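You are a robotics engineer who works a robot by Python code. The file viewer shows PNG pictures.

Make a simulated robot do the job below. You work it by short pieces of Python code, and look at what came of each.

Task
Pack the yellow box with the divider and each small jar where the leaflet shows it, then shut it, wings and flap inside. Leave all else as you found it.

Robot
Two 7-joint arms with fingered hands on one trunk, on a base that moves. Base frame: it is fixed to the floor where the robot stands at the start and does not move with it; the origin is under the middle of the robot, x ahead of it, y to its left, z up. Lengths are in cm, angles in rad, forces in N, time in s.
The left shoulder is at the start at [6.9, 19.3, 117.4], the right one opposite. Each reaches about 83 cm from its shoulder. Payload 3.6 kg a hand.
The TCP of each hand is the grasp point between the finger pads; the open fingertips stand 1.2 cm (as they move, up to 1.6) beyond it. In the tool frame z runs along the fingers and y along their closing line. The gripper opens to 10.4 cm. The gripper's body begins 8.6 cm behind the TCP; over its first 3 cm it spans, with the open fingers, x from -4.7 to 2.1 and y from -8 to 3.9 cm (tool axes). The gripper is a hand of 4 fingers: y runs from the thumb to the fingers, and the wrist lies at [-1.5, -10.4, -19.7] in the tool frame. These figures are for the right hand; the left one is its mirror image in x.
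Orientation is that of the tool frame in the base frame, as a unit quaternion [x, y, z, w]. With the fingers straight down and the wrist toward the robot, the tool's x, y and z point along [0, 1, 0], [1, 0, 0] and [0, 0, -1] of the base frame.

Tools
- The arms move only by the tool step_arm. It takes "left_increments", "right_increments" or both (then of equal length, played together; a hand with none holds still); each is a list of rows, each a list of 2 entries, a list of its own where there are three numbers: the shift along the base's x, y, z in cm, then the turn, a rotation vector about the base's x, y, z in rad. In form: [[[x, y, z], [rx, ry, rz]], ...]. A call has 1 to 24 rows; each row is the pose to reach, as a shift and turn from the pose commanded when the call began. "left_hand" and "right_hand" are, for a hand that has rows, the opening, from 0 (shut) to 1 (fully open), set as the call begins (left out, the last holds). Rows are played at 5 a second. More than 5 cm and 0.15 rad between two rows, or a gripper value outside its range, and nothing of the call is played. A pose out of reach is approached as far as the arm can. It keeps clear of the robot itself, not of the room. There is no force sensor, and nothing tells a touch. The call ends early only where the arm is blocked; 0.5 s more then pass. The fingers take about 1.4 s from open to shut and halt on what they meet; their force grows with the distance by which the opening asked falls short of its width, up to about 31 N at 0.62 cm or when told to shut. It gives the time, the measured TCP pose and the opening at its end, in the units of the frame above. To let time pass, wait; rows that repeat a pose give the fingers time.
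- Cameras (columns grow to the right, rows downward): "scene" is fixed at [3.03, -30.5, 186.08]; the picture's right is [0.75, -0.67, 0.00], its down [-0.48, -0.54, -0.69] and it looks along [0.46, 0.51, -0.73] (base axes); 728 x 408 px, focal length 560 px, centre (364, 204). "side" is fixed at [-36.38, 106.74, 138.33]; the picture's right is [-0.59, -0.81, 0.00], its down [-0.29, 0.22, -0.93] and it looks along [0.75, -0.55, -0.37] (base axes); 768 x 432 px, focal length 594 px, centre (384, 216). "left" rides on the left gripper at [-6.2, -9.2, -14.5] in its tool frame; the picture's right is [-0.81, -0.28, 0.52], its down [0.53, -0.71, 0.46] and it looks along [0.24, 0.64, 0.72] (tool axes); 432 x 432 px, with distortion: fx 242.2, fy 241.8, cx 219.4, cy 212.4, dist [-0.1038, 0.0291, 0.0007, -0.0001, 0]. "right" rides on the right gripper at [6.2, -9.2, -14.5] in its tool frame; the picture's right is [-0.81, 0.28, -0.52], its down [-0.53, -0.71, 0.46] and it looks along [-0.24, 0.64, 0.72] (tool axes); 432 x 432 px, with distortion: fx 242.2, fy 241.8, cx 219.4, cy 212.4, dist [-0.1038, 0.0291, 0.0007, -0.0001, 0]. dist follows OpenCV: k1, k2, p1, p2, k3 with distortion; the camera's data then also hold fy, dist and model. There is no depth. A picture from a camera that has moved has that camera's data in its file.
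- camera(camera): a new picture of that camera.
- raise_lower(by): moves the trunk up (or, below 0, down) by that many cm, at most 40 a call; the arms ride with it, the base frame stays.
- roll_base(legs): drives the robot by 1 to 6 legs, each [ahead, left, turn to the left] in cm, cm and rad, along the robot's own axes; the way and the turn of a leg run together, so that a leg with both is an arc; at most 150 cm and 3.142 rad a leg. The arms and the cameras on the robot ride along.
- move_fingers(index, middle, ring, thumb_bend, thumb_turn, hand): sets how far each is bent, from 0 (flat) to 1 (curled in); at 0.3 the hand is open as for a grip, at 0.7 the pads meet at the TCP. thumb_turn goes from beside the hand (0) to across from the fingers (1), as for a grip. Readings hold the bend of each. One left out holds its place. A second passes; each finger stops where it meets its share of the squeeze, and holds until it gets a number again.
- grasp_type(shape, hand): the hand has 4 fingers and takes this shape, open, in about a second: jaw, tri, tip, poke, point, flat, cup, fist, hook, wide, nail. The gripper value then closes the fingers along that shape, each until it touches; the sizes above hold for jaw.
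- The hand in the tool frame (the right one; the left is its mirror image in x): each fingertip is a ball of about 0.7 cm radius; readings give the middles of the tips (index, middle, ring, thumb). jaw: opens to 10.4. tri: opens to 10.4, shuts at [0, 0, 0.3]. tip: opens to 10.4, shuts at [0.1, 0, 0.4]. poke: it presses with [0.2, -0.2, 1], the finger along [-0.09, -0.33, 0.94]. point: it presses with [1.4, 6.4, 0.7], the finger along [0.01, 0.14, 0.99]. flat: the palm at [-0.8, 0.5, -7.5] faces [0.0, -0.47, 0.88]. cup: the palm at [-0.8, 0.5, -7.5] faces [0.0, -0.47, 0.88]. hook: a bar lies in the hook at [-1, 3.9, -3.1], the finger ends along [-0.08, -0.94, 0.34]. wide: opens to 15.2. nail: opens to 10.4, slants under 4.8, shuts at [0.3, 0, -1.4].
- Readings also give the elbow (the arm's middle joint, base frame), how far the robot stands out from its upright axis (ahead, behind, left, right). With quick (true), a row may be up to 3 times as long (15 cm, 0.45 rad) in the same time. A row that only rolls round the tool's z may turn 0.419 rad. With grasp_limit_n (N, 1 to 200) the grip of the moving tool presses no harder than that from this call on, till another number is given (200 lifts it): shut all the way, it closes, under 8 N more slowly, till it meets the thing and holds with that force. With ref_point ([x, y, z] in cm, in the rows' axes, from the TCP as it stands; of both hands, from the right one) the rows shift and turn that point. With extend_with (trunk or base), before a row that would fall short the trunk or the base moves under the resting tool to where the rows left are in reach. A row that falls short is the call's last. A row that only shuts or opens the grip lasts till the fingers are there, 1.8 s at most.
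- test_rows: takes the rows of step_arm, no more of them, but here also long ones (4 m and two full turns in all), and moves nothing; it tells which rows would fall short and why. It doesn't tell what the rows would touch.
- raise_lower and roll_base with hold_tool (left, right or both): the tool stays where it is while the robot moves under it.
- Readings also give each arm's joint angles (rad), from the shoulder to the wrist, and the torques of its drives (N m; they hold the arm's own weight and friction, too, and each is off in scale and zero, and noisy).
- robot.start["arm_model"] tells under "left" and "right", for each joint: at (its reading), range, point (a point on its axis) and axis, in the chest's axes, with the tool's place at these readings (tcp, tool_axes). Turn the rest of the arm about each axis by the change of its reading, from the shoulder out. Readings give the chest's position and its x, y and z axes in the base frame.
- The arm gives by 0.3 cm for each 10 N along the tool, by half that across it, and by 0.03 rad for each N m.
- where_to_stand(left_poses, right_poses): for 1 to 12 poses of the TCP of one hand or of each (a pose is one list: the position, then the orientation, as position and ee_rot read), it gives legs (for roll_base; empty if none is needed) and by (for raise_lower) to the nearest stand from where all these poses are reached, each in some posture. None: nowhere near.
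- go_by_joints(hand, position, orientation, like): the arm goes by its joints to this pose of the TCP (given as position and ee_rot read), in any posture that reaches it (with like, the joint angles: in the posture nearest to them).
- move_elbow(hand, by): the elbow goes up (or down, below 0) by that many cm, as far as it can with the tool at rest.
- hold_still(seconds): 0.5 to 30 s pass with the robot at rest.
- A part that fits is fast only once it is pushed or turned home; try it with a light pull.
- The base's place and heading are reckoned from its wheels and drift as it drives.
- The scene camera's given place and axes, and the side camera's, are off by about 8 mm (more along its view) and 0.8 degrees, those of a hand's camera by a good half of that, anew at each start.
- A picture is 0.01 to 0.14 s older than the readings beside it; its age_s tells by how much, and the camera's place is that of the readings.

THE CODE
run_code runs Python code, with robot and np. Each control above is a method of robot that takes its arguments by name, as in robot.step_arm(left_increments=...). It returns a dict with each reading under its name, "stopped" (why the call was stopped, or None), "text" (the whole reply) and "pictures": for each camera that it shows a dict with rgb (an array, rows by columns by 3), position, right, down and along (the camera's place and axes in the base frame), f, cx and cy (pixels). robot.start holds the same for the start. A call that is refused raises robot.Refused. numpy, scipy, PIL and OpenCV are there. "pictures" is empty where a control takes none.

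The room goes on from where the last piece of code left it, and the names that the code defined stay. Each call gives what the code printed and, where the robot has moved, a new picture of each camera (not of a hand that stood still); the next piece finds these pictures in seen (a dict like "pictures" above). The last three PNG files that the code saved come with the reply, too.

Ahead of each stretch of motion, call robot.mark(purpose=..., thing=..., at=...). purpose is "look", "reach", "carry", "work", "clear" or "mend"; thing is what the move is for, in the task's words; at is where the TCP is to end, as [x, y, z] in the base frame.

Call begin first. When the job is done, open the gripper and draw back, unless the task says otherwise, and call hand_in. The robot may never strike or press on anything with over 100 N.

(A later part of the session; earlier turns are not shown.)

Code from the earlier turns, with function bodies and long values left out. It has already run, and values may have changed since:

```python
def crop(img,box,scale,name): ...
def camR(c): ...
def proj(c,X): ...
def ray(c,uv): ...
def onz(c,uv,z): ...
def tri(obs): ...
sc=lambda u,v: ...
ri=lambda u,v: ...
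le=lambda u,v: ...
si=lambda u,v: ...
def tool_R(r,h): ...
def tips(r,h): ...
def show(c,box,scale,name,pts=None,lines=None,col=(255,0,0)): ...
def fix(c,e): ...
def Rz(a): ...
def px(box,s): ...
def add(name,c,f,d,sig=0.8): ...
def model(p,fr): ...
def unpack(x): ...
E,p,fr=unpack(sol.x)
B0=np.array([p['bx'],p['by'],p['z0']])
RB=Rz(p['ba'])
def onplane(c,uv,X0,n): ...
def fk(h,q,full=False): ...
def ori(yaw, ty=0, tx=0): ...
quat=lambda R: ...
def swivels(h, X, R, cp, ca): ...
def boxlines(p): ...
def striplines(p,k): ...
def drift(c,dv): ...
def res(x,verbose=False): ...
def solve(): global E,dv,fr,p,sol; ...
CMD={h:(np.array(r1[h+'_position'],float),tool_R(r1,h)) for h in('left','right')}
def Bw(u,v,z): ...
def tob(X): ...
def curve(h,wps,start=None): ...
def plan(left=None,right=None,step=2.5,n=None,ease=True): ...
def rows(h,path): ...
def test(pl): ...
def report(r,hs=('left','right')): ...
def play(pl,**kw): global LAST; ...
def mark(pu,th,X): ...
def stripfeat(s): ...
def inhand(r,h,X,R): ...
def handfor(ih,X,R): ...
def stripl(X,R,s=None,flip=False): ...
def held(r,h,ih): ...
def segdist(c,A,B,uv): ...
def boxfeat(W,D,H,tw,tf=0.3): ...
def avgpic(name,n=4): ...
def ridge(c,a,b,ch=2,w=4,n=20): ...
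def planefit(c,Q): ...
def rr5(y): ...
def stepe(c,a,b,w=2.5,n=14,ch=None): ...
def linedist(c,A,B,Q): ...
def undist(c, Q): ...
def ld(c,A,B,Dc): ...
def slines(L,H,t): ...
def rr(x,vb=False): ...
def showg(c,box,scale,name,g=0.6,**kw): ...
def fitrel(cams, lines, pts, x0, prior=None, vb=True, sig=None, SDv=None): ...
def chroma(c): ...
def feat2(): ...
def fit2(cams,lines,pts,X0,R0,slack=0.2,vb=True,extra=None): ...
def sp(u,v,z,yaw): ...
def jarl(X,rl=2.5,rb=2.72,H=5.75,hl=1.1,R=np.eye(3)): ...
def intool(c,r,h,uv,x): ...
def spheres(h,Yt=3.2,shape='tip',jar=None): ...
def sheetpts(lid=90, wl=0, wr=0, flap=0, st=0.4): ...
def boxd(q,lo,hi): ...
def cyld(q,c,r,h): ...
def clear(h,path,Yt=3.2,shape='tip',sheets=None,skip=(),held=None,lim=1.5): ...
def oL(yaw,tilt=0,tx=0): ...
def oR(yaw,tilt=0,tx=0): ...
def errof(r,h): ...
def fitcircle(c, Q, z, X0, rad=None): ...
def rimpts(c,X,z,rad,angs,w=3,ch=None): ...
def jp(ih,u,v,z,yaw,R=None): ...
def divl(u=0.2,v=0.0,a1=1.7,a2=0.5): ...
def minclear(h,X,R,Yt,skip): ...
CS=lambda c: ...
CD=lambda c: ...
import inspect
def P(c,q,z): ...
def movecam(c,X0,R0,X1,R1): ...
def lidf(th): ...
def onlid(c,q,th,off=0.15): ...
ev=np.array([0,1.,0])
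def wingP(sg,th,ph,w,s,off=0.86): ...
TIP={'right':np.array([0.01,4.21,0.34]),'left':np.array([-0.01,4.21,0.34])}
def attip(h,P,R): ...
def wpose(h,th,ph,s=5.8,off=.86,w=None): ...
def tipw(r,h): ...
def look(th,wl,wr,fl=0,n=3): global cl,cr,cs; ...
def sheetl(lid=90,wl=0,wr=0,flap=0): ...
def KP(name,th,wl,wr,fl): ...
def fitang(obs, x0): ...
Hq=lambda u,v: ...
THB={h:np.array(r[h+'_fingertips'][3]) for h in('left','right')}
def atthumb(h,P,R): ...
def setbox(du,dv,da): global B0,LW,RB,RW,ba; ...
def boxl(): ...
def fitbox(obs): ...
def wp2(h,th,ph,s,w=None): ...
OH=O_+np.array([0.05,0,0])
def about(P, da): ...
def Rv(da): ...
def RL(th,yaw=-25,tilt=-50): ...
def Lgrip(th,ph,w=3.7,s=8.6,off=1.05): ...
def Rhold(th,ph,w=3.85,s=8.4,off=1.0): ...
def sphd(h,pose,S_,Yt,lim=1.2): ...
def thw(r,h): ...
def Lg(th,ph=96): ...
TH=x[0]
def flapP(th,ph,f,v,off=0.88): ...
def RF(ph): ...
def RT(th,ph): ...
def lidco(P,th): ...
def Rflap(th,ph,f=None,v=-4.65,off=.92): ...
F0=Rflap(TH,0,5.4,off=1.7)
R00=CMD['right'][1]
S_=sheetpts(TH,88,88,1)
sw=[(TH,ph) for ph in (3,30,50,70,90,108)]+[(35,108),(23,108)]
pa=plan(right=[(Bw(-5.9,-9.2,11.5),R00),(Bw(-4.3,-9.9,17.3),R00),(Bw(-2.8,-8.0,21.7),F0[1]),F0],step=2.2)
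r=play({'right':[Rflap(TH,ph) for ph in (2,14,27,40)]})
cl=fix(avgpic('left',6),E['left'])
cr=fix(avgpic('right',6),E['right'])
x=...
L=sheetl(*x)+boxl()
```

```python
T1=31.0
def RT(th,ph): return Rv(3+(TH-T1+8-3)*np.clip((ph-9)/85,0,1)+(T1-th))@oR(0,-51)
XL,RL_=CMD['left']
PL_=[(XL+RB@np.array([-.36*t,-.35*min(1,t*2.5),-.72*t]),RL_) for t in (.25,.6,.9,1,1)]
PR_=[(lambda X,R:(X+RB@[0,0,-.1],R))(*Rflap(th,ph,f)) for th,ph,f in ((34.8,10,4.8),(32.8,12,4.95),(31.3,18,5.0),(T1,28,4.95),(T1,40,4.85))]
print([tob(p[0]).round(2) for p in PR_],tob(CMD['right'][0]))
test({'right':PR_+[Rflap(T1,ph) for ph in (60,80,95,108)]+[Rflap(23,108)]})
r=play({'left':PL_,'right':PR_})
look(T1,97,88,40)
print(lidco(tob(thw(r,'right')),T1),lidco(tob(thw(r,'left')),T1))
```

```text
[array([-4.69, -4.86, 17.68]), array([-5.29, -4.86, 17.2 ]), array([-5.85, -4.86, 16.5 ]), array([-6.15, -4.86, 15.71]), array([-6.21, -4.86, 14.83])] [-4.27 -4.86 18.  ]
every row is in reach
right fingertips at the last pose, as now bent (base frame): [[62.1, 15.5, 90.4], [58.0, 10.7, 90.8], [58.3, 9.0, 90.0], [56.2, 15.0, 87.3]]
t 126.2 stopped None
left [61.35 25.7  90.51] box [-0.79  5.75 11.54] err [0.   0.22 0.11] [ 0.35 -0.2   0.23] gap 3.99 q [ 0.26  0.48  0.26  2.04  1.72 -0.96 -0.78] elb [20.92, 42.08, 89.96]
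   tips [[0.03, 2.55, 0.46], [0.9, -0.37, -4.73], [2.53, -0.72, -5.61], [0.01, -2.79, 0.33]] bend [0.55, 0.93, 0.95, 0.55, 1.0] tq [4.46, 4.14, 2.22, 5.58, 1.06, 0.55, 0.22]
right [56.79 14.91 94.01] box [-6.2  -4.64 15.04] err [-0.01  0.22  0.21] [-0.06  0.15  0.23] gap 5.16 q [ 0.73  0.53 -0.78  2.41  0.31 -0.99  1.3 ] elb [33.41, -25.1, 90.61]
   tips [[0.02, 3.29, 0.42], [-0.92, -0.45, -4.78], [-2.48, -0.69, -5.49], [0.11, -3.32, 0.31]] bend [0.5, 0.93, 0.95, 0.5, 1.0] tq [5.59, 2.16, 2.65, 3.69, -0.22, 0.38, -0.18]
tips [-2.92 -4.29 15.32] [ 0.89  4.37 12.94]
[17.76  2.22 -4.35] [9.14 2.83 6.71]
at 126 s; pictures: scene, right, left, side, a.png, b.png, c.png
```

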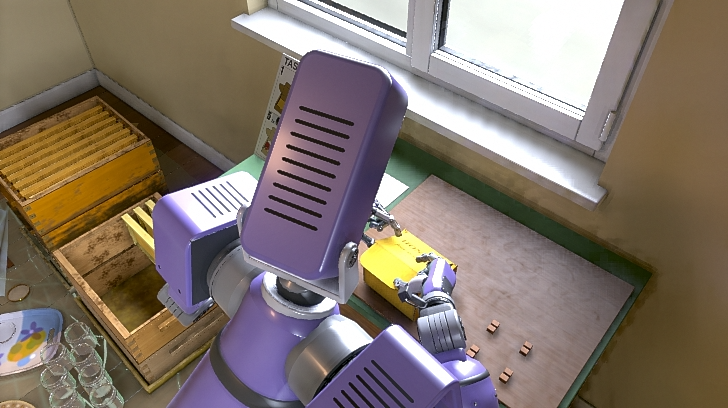

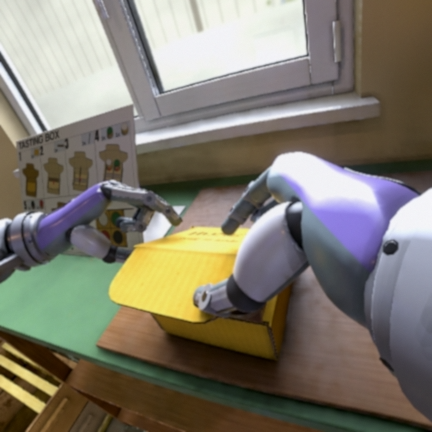

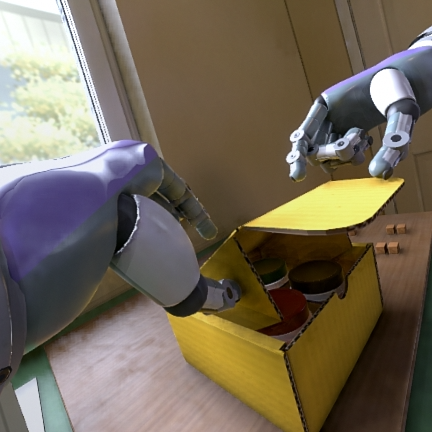

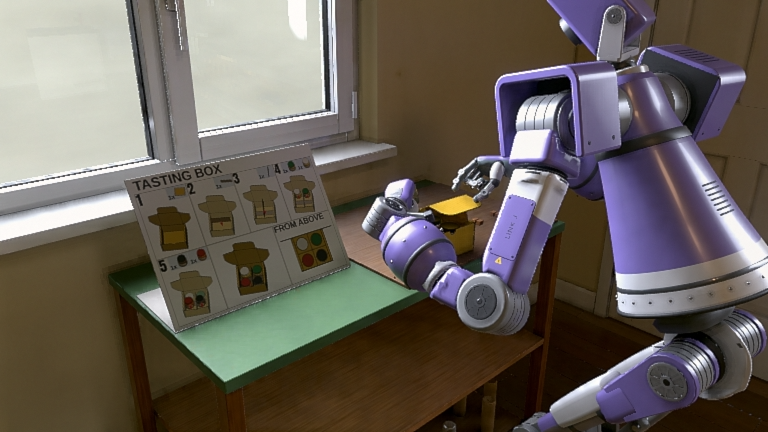

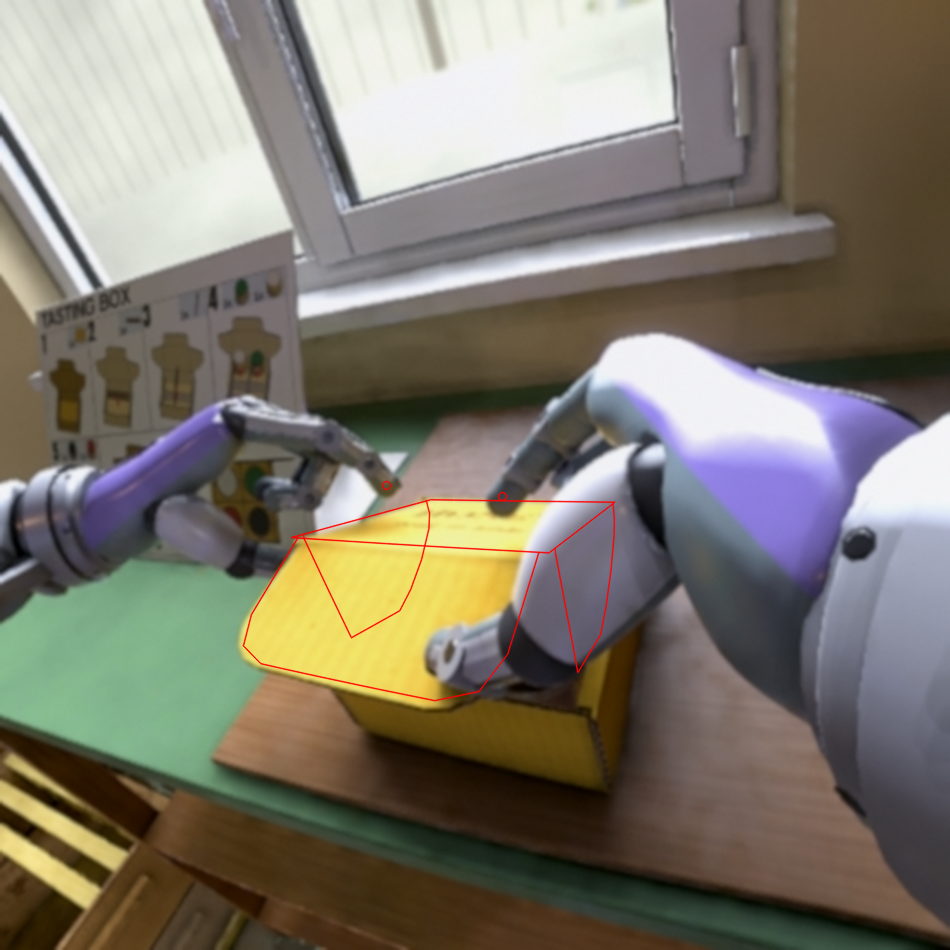

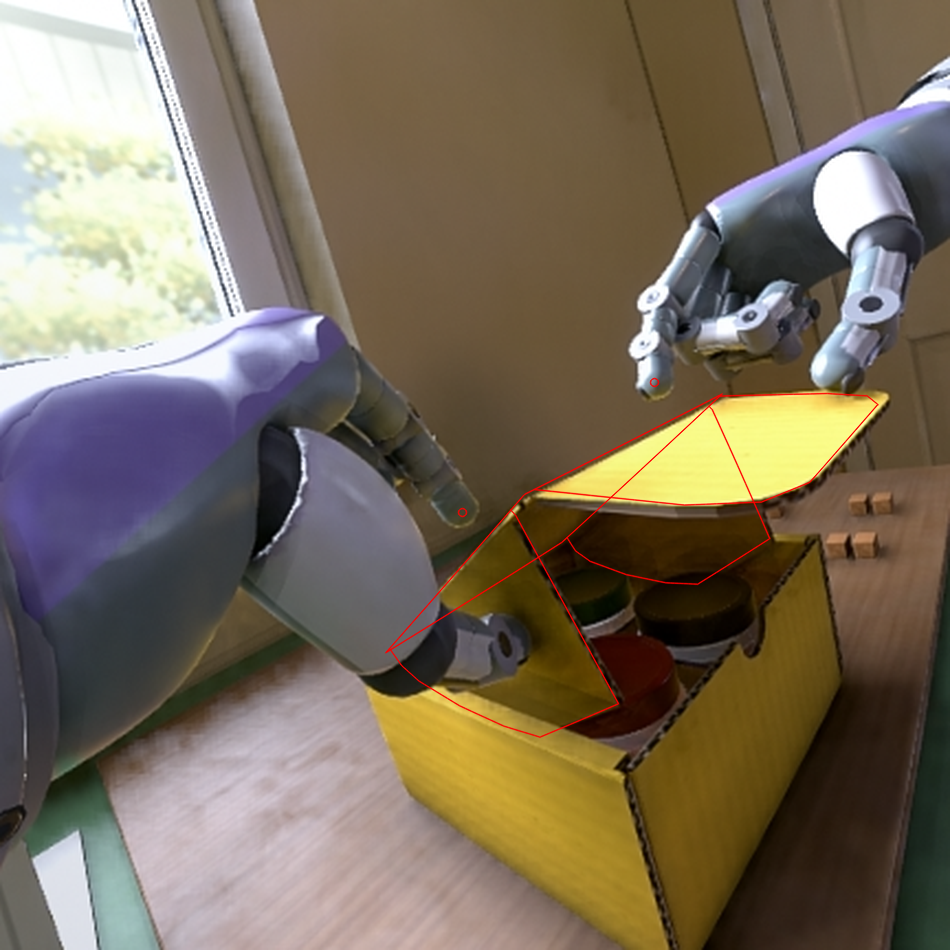

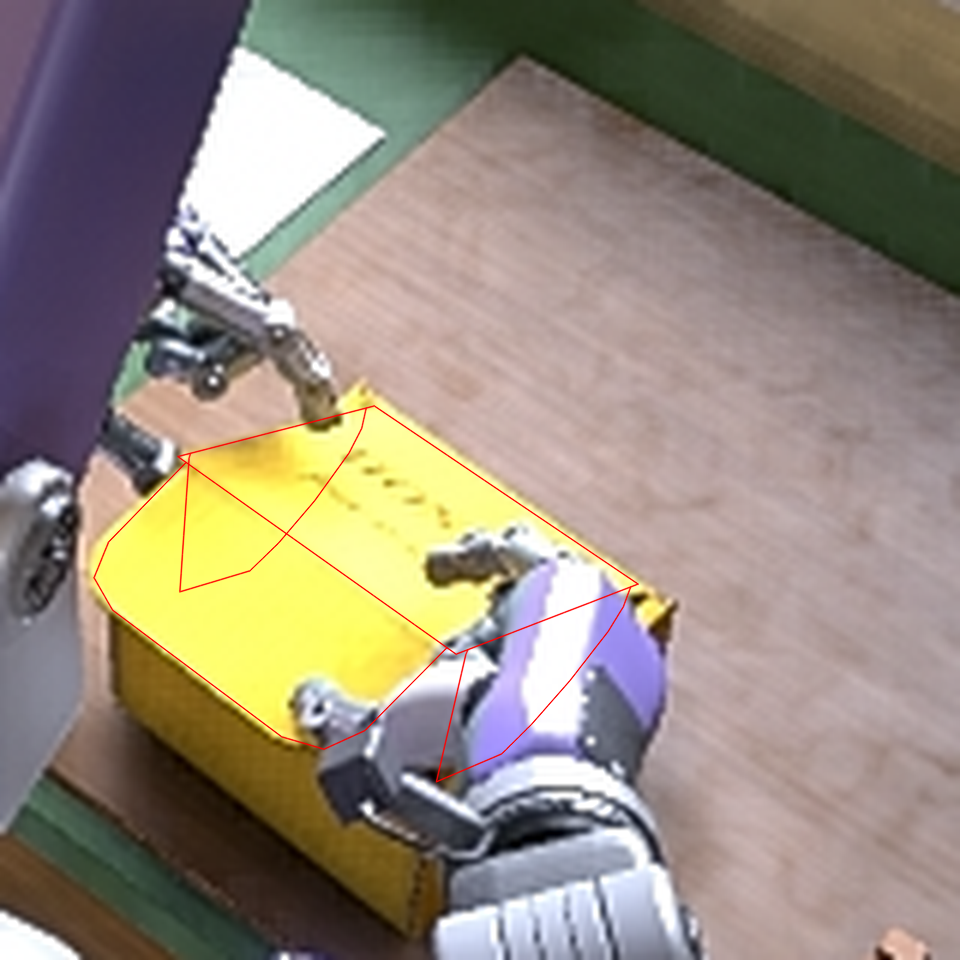

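```python
def Rflap(th,ph,f=None,v=-4.8,off=.92,gap=1.0):
    R=RT(th,ph)
    if f is None:
        f=5.2-1.1*ph/108
        for k in range(50):
            X,_=atthumb('right',flapP(th,ph,f,v,off),R)
            if lidco(tob(X+R@TIP['right']),th)[1]<=-gap: break
            f-=0.03
    return atthumb('right',flapP(th,ph,f,v,off),R)
P_=[Rflap(T1,ph) for ph in (50,62,74,85,95,103,109)]
for (X,R) in P_: print('T',lidco(tob(X+R@THB['right']),T1).round(2),'I',lidco(tob(X+R@TIP['right']),T1).round(2))
r=play({'right':P_})
look(T1,97,88,108)
print(lidco(tob(thw(r,'right')),T1),lidco(tob(tipw(r,'right')),T1),lidco(tob(thw(r,'left')),T1))
```

```text
T [17.12  3.   -4.8 ] I [12.16 -1.45 -4.71]
T [16.36  3.6  -4.8 ] I [11.6  -1.06 -4.71]
T [15.46  3.85 -4.8 ] I [10.91 -1.02 -4.71]
T [14.68  4.03 -4.8 ] I [10.33 -1.01 -4.71]
T [13.96  4.18 -4.8 ] I [ 9.78 -1.01 -4.71]
T [13.38  4.16 -4.8 ] I [ 9.2  -1.02 -4.71]
T [12.94  4.17 -4.8 ] I [ 8.76 -1.02 -4.71]
t 128.2 stopped None
right [59.67 14.97 90.53] box [-3.33 -4.81 11.56] err [-0.11  0.19 -0.04] [0.08 0.08 0.34] gap 5.17 q [ 0.65  0.53 -0.79  2.24  0.15 -0.64  1.21] elb [30.95, -25.44, 89.99]
   tips [[0.02, 3.29, 0.42], [-0.92, -0.45, -4.78], [-2.48, -0.69, -5.49], [-0.09, -3.43, 0.28]] bend [0.5, 0.93, 0.95, 0.5, 1.0] tq [6.92, 1.8, 4.43, 4.58, -0.62, 0.64, -0.09]
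tips [-0.16 -4.46 12.49] [ 0.73  4.36 13.03]
[12.97  4.33 -4.67] [ 8.8  -0.94 -4.46] [9.27 2.69 6.68]
at 128 s; pictures: scene, right, side, a.png, b.png, c.png
```

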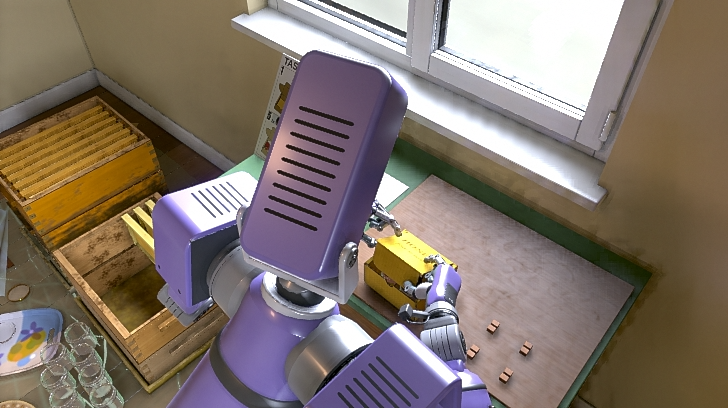

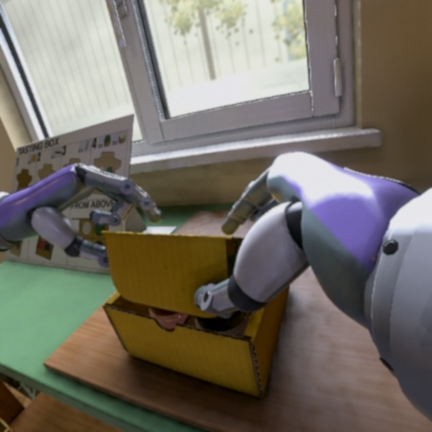

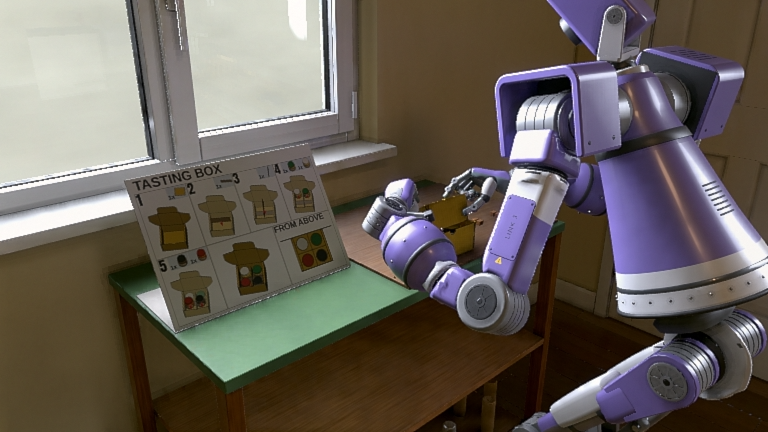

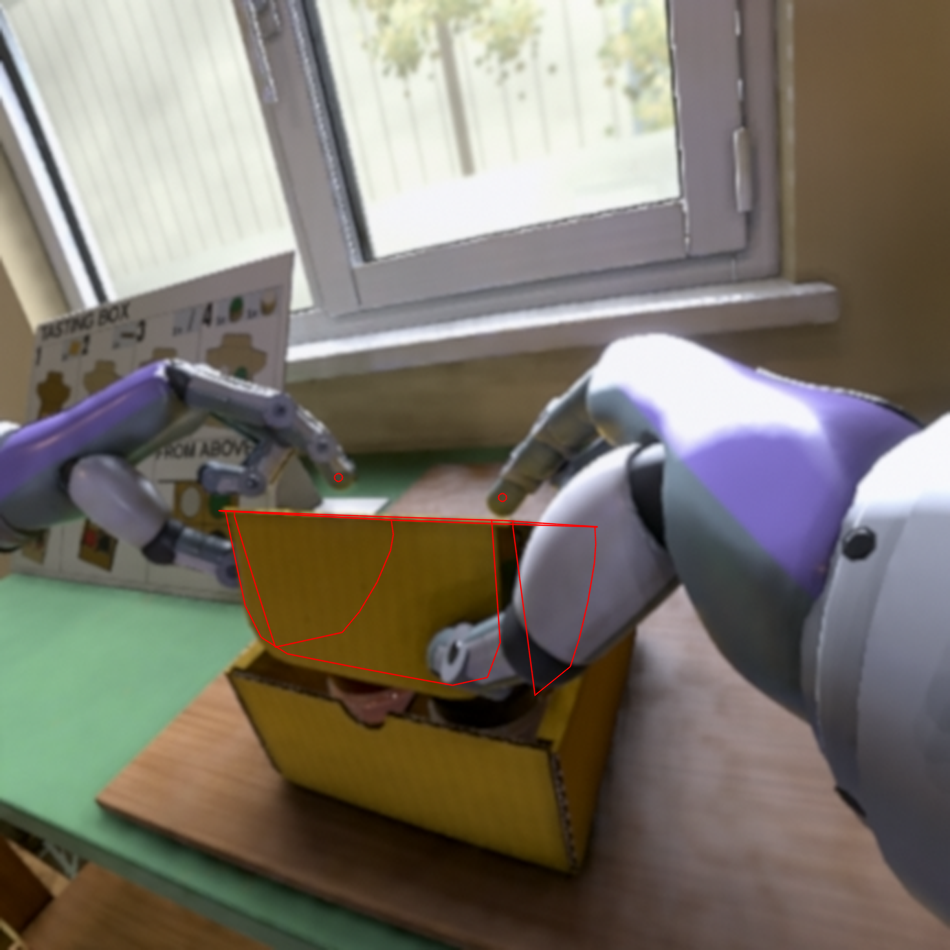

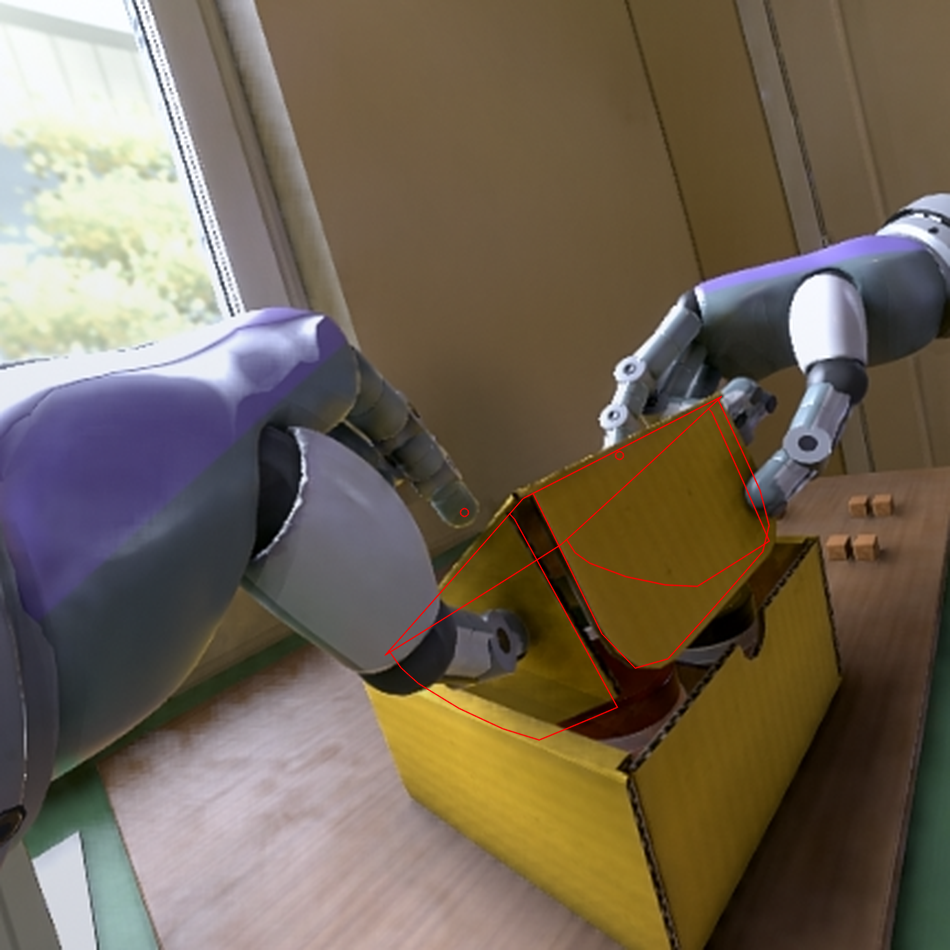

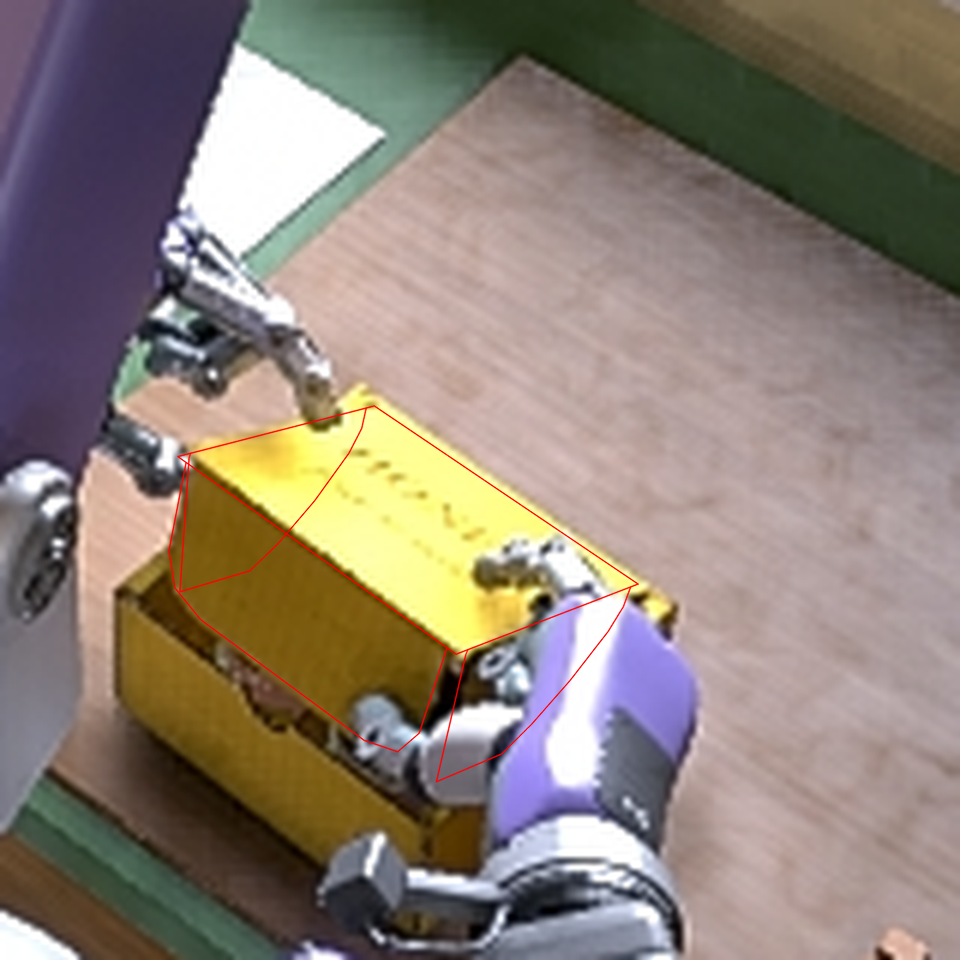

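```python
cl=fix(avgpic('left',8),E['left']);cr=fix(avgpic('right',8),E['right'])
showg(cl,(260,215,390,365),6.5,'a.png',g=.55)
showg(cr,(90,255,270,375),5.5,'b.png',g=.55)
print(tob(cl['position']),tob(cr['position']))
```

```text
[-14.61  15.81  16.9 ] [-17.84 -12.62  21.72]
at 128 s; pictures: a.png, b.png
```

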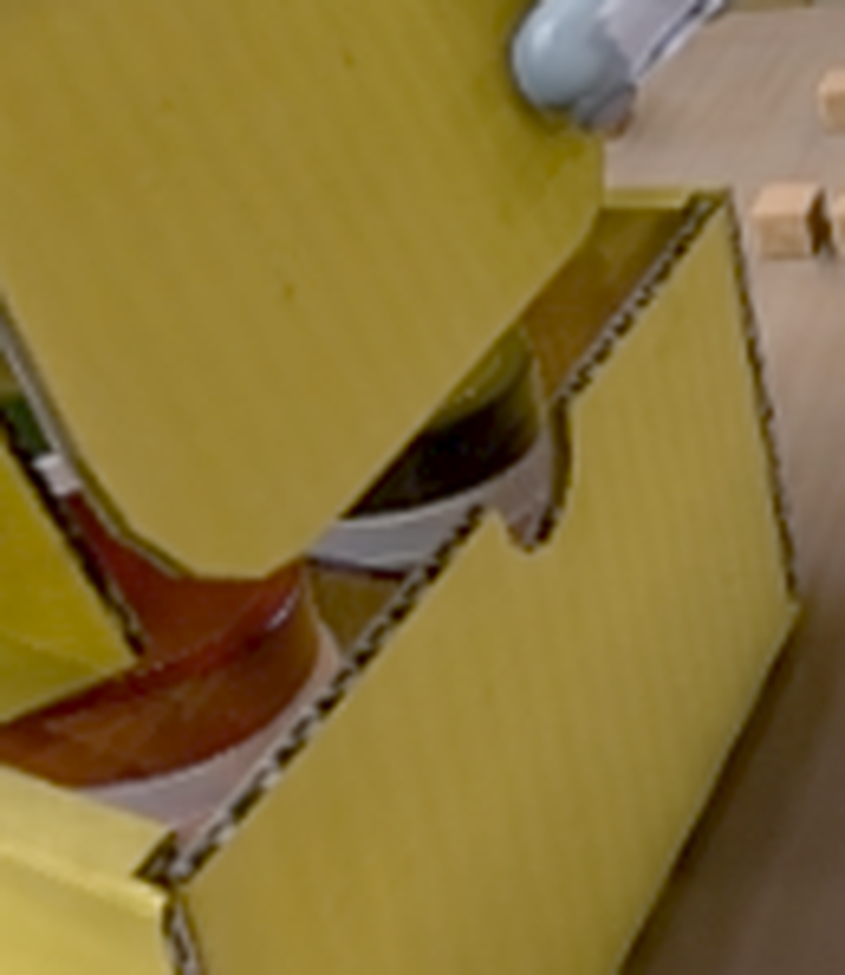

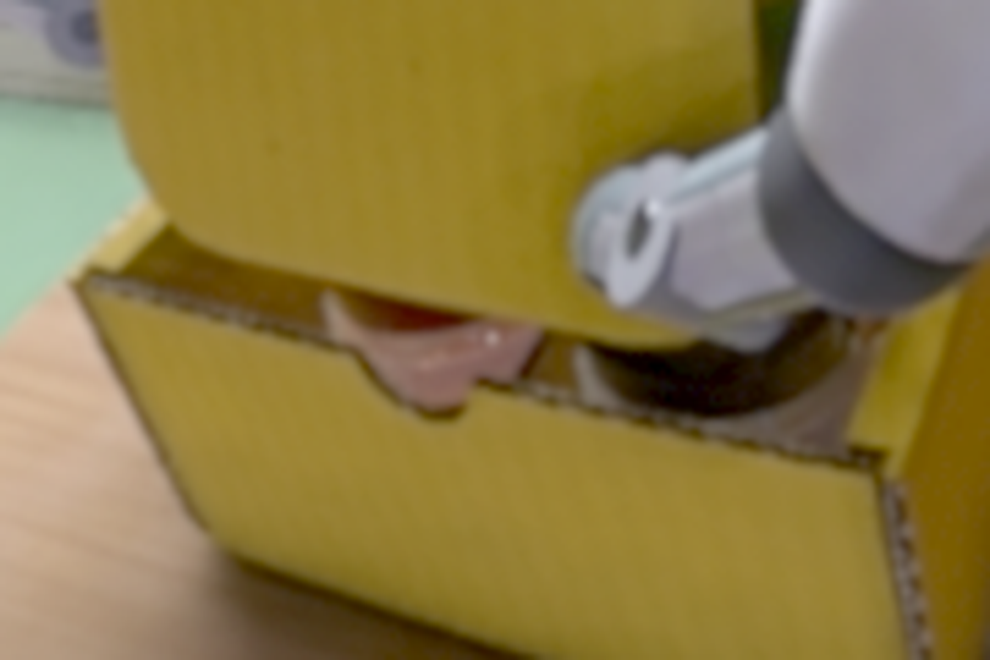

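```python
A=px((260,215),6.5);Bq=px((90,255),5.5)
def tr(a,b):
    o=tri([cl,cr],[a,b]) if len(inspect.signature(tri).parameters)==2 else tri([(cl,a),(cr,b)])
    return o
for nm,a,b in (('flapL',A(265,578),Bq(215,255)),('flapR',A(590,235),Bq(655,350)),('boxFL',A(185,886),Bq(88,285)),('boxFR',A(727,200),Bq(880,472)),('notchL',A(487,513),Bq(352,352)),('notchR',A(570,403),Bq(520,392))):
    o=tr(a,b);P_=o[0] if isinstance(o,tuple) else o
    print(nm,tob(P_).round(2),o[1] if isinstance(o,tuple) else '')
# edge rays against the circle round the flap hinge
Hf=OH+13.4*lidf(T1)[0]
for c,qs in((cl,[A(320,530),A(450,395),A(560,272)]),(cr,[Bq(280,272),Bq(450,312),Bq(600,343)])):
    for q in qs:
        p0=tob(c['position']);p1=tob(onz(c,q,B0[2]+7.9));dr=p1-p0
        ts=np.linspace(.9,1.1,2001);Pp=p0+ts[:,None]*dr;e=np.abs(np.hypot(Pp[:,0]-Hf[0],Pp[:,2]-Hf[2])-6.3);P=Pp[e.argmin()];print(P.round(2),round(np.hypot(P[0]-OH[0],P[2]-OH[2]),2))
print('wall',[tob(onz(cl,A(*q),B0[2]+7.05)).round(2) for q in ((250,812),(400,622),(640,325))],[tob(onz(cr,Bq(*q),B0[2]+7.05)).round(2) for q in ((200,315),(620,412),(800,455))])
```

```text
flapL [-6.04  4.14  7.73] [array([2.2, 1.8]), array([ 0.4, -1.9])]
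flapR [-6.29 -4.28  7.77] [array([1. , 0.6]), array([ 0.2, -1.3])]
boxFL [-6.64  7.16  6.79] [array([1. , 0.9]), array([ 0.2, -0.7])]
boxFR [-6.94 -7.61  6.91] [array([0.2, 0.1]), array([ 0. , -0.3])]
notchL [-6.76  1.04  6.85] [array([0.6, 0.4]), array([ 0.1, -0.6])]
notchR [-6.6  -1.91  6.6 ] [array([0.6, 0.4]), array([ 0.2, -0.7])]
[-6.12  3.34  7.94] 13.04
[-6.29  0.49  7.99] 13.22
[-6.39 -2.73  8.02] 13.32
[-6.62  2.14  8.09] 13.55
[-6.74 -1.21  8.13] 13.67
[-6.77 -3.72  8.14] 13.71
wall [array([-6.81,  6.35,  7.05]), array([-6.82,  3.39,  7.05]), array([-7.03, -3.28,  7.05])] [array([-6.96,  4.03,  7.05]), array([-6.97, -3.87,  7.05]), array([-7.05, -6.57,  7.05])]
at 128 s; pictures: none, as the robot has not moved
```

```python
XL,RL_=CMD['left']
mark('clear','left wing of the yellow box',XL+RB@[-.5,3.2,1.2])
r=play({'left':[(XL+RB@np.array(q),RL_) for q in ((0,.9,.1),(-.2,2.2,.6),(-.5,3.2,1.2))]})
XR,RR_=CMD['right']
XR0=tob(XR)-0.15*lidf(T1)[0]
P_=[(Bw(*about(XR0,da)),Rv(da)@RR_) for da in (0.8,2.8,5,7)]
mark('work','flap of the yellow box',P_[-1][0])
r=play({'right':P_})
look(24,89,89,108)
print(lidco(tob(thw(r,'right')),24),lidco(tob(tipw(r,'right')),24))
```

```text
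t 129.4 stopped None
left [60.53 28.71 91.87] box [-1.37  8.81 12.9 ] err [-0.06  0.08  0.27] [ 0.16 -0.15  0.22] gap 3.78 q [ 0.23  0.52  0.36  2.03  1.8  -1.02 -0.79] elb [20.43, 43.64, 90.94]
   tips [[0.03, 2.55, 0.46], [0.9, -0.37, -4.73], [2.53, -0.72, -5.61], [0.02, -2.66, 0.33]] bend [0.55, 0.93, 0.95, 0.57, 1.0] tq [4.02, 5.16, 2.89, 4.11, 0.55, 0.49, 0.07]
t 130.6 stopped None
right [59.29 14.71 89.4 ] box [-3.73 -5.04 10.43] err [-0.16 -0.05  0.16] [-0.08  0.03 -0.06] gap 5.23 q [ 0.55  0.51 -0.77  2.19  0.02 -0.47  1.16] elb [28.34, -24.89, 89.22]
   tips [[-0.03, 3.39, 0.38], [-0.92, -0.45, -4.78], [-2.48, -0.69, -5.49], [0.02, -3.37, 0.44]] bend [0.49, 0.93, 0.95, 0.54, 1.0] tq [5.27, 2.4, 3.52, 5.03, -0.44, 0.47, -0.04]
tips [-0.6  -4.77 11.77] [ 0.32  7.43 14.3 ]
[12.93  4.14 -4.69] [ 8.74 -1.17 -4.77]
at 131 s; pictures: scene, right, left, side, a.png, b.png, c.png
```

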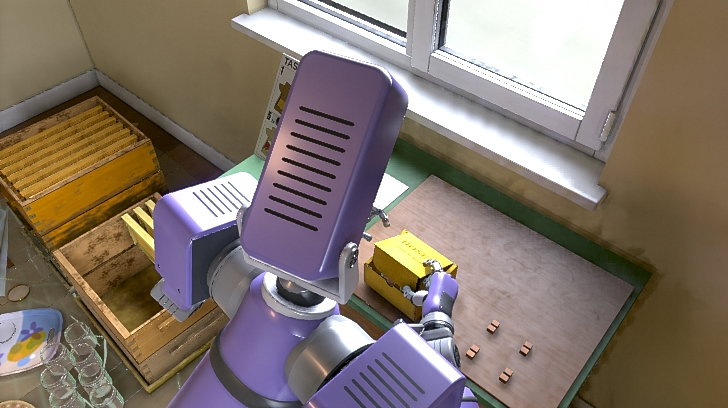

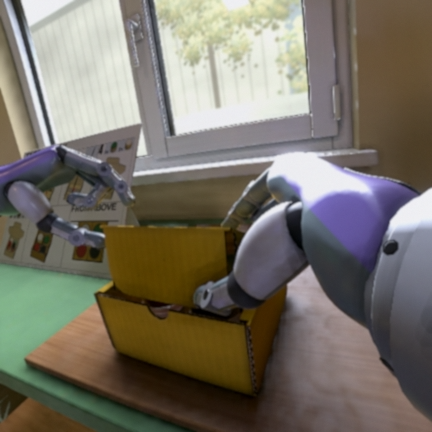

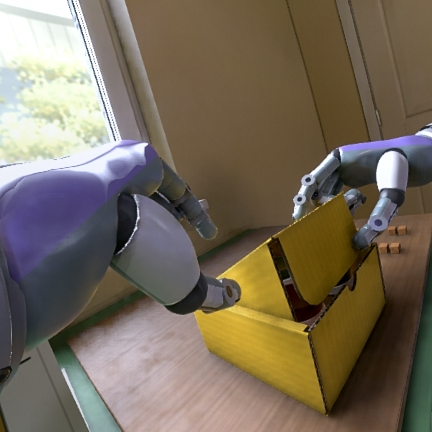

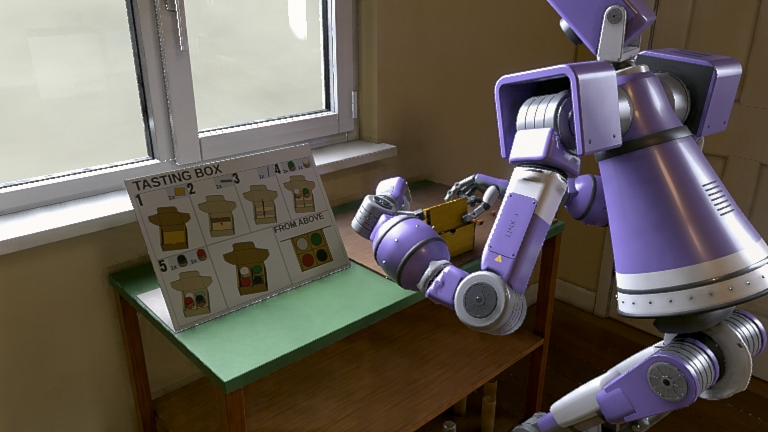

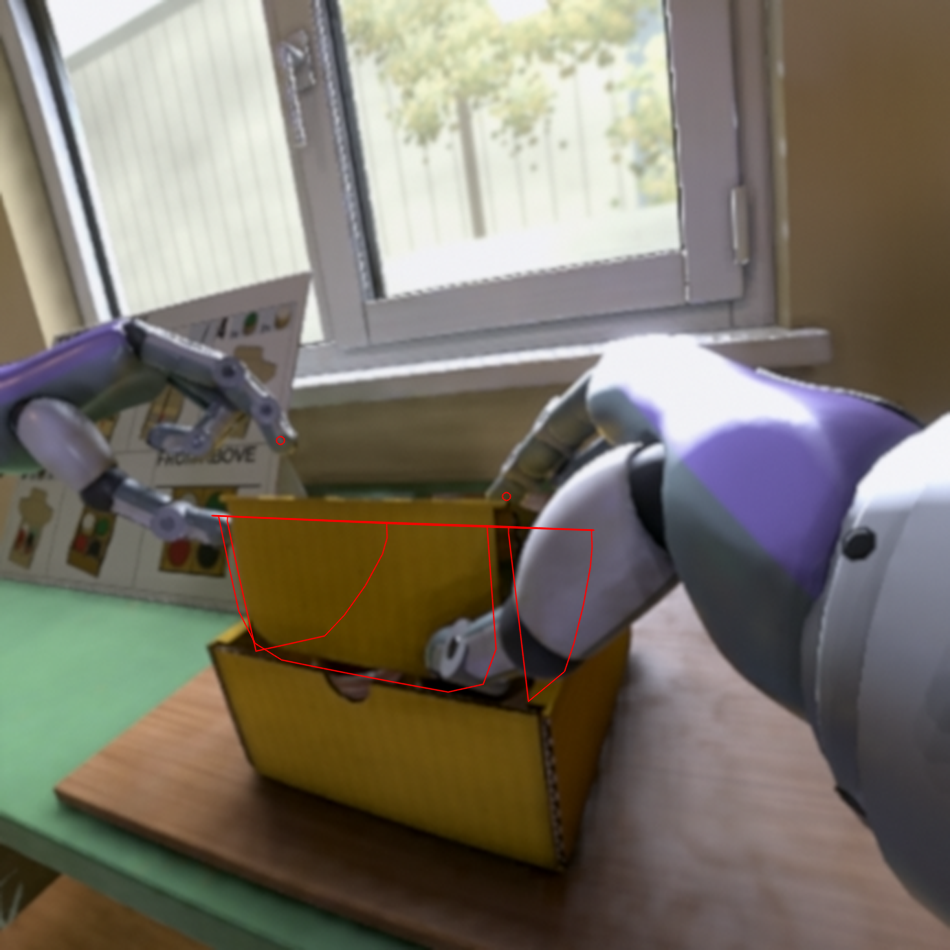

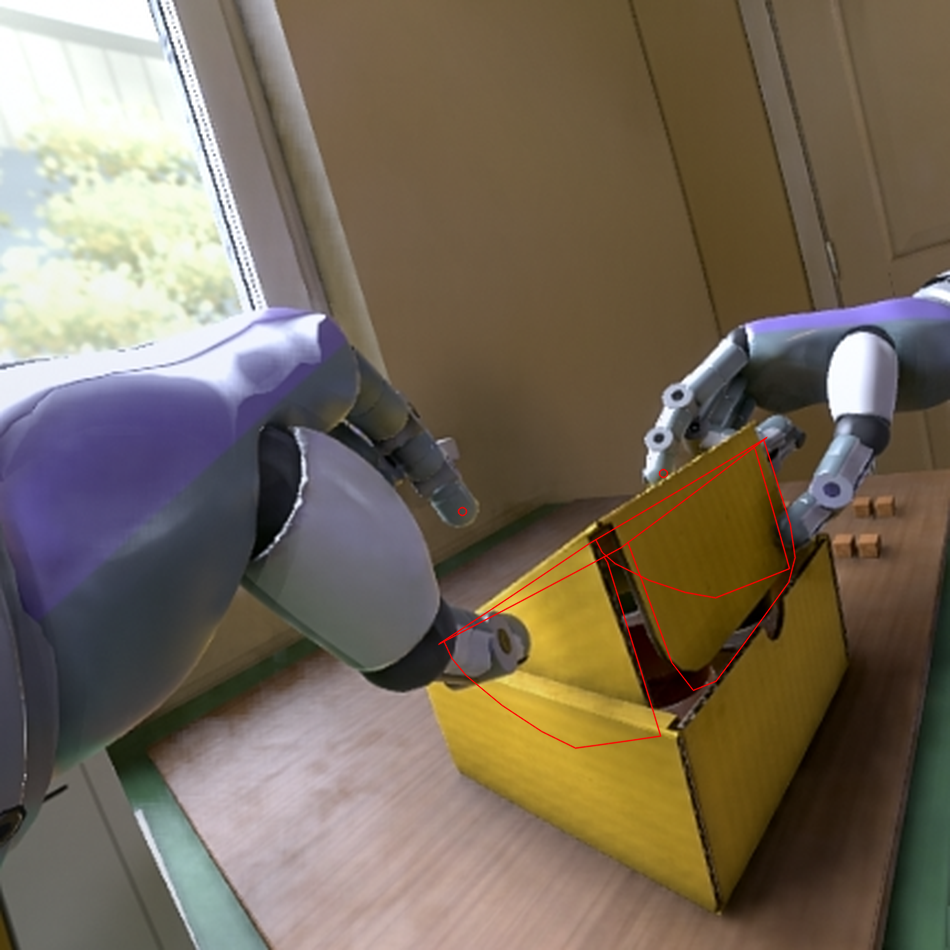

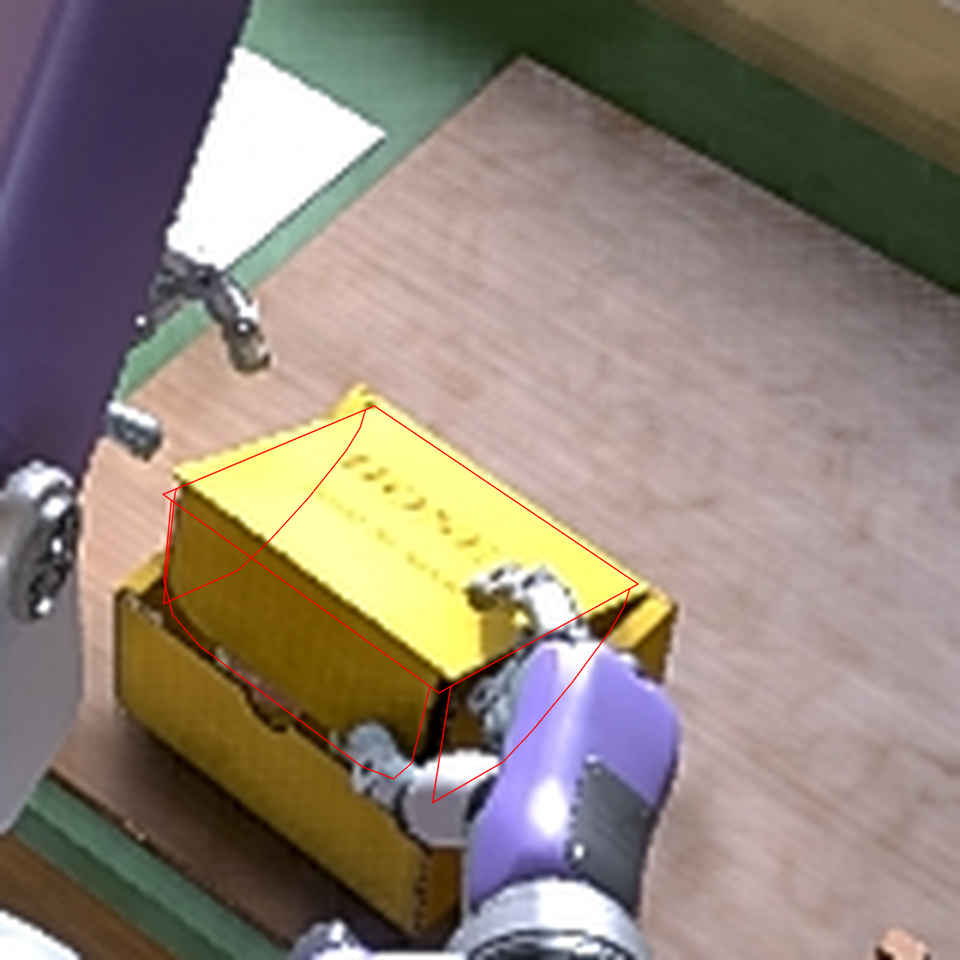

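```python
TIP['right']=np.array([0.0,3.35,0.4]);THB['right']=np.array([0.0,-3.4,0.35])
def lidpt(th,s,n,v):
    e1,nn=lidf(th);return OH+s*e1+n*nn+v*ev
ERR=np.array([-0.12,0.05,0.12])
def Rpush(th,sI,ang,v=-4.6,nI=-0.66):
    # index at sI on the lid; closing line leans by ang from the lid's normal
    R=Rv(90-th-ang)@oR(0,-51);X,R=attip('right',lidpt(th,sI,nI,v),R);return X-RB@ERR,R
X,R=CMD['right'];y=RB.T@R[:,1];print('roll now',np.degrees(np.arctan2(y[2],y[0])),lidco(tob(tipw(r,'right')),27.5),lidco(tob(thw(r,'right')),27.5))
P_=[Rpush(26.2,8.62,37.5,v=-4.75),Rpush(24.6,8.4,41.5,v=-4.75),Rpush(23.3,8.25,44.5,v=-4.75)]
for (X,R),th in zip(P_,(26.2,24.6,23.3)): 
    T=tob(X+R@THB['right'])+ERR;print(tob(X).round(2),T.round(2),lidco(T,th).round(2))
print(tob(CMD['right'][0]))
r=play({'right':P_})
look(23.3,89,89,108)
print(lidco(tob(thw(r,'right')),23.3),lidco(tob(tipw(r,'right')),23.3))
```

```text
roll now 27.74457655827244 [ 8.79 -0.63 -4.77] [12.65  4.92 -4.69]
[-3.54 -5.11 10.17] [-6.61 -4.79  8.59] [12.75  4.68 -4.79]
[-3.51 -5.11 10.  ] [-6.65 -4.79  8.54] [12.9   4.37 -4.79]
[-3.49 -5.11  9.87] [-6.68 -4.79  8.5 ] [13.    4.13 -4.79]
[-3.57 -5.01 10.27]
t 131.7 stopped None
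right [59.36 14.8  89.11] box [-3.65 -4.96 10.14] err [-0.17  0.14  0.27] [ 0.12 -0.82 -0.05] gap 5.3 q [ 0.59  0.52 -0.78  2.2   0.09 -0.55  1.19] elb [29.33, -25.15, 89.52]
   tips [[0.14, 3.41, 0.41], [-0.96, -0.4, -4.74], [-2.48, -0.73, -5.6], [-0.09, -3.38, 0.32]] bend [0.49, 0.93, 0.95, 0.5, 1.0] tq [4.51, 4.2, 2.64, 2.11, -0.31, -0.58, -0.21]
tips [-0.45 -4.56 11.33] [ 0.3   7.43 14.3 ]
[13.01  4.06 -4.76] [ 8.41 -0.93 -4.56]
at 132 s; pictures: scene, right, side, a.png, b.png, c.png
```

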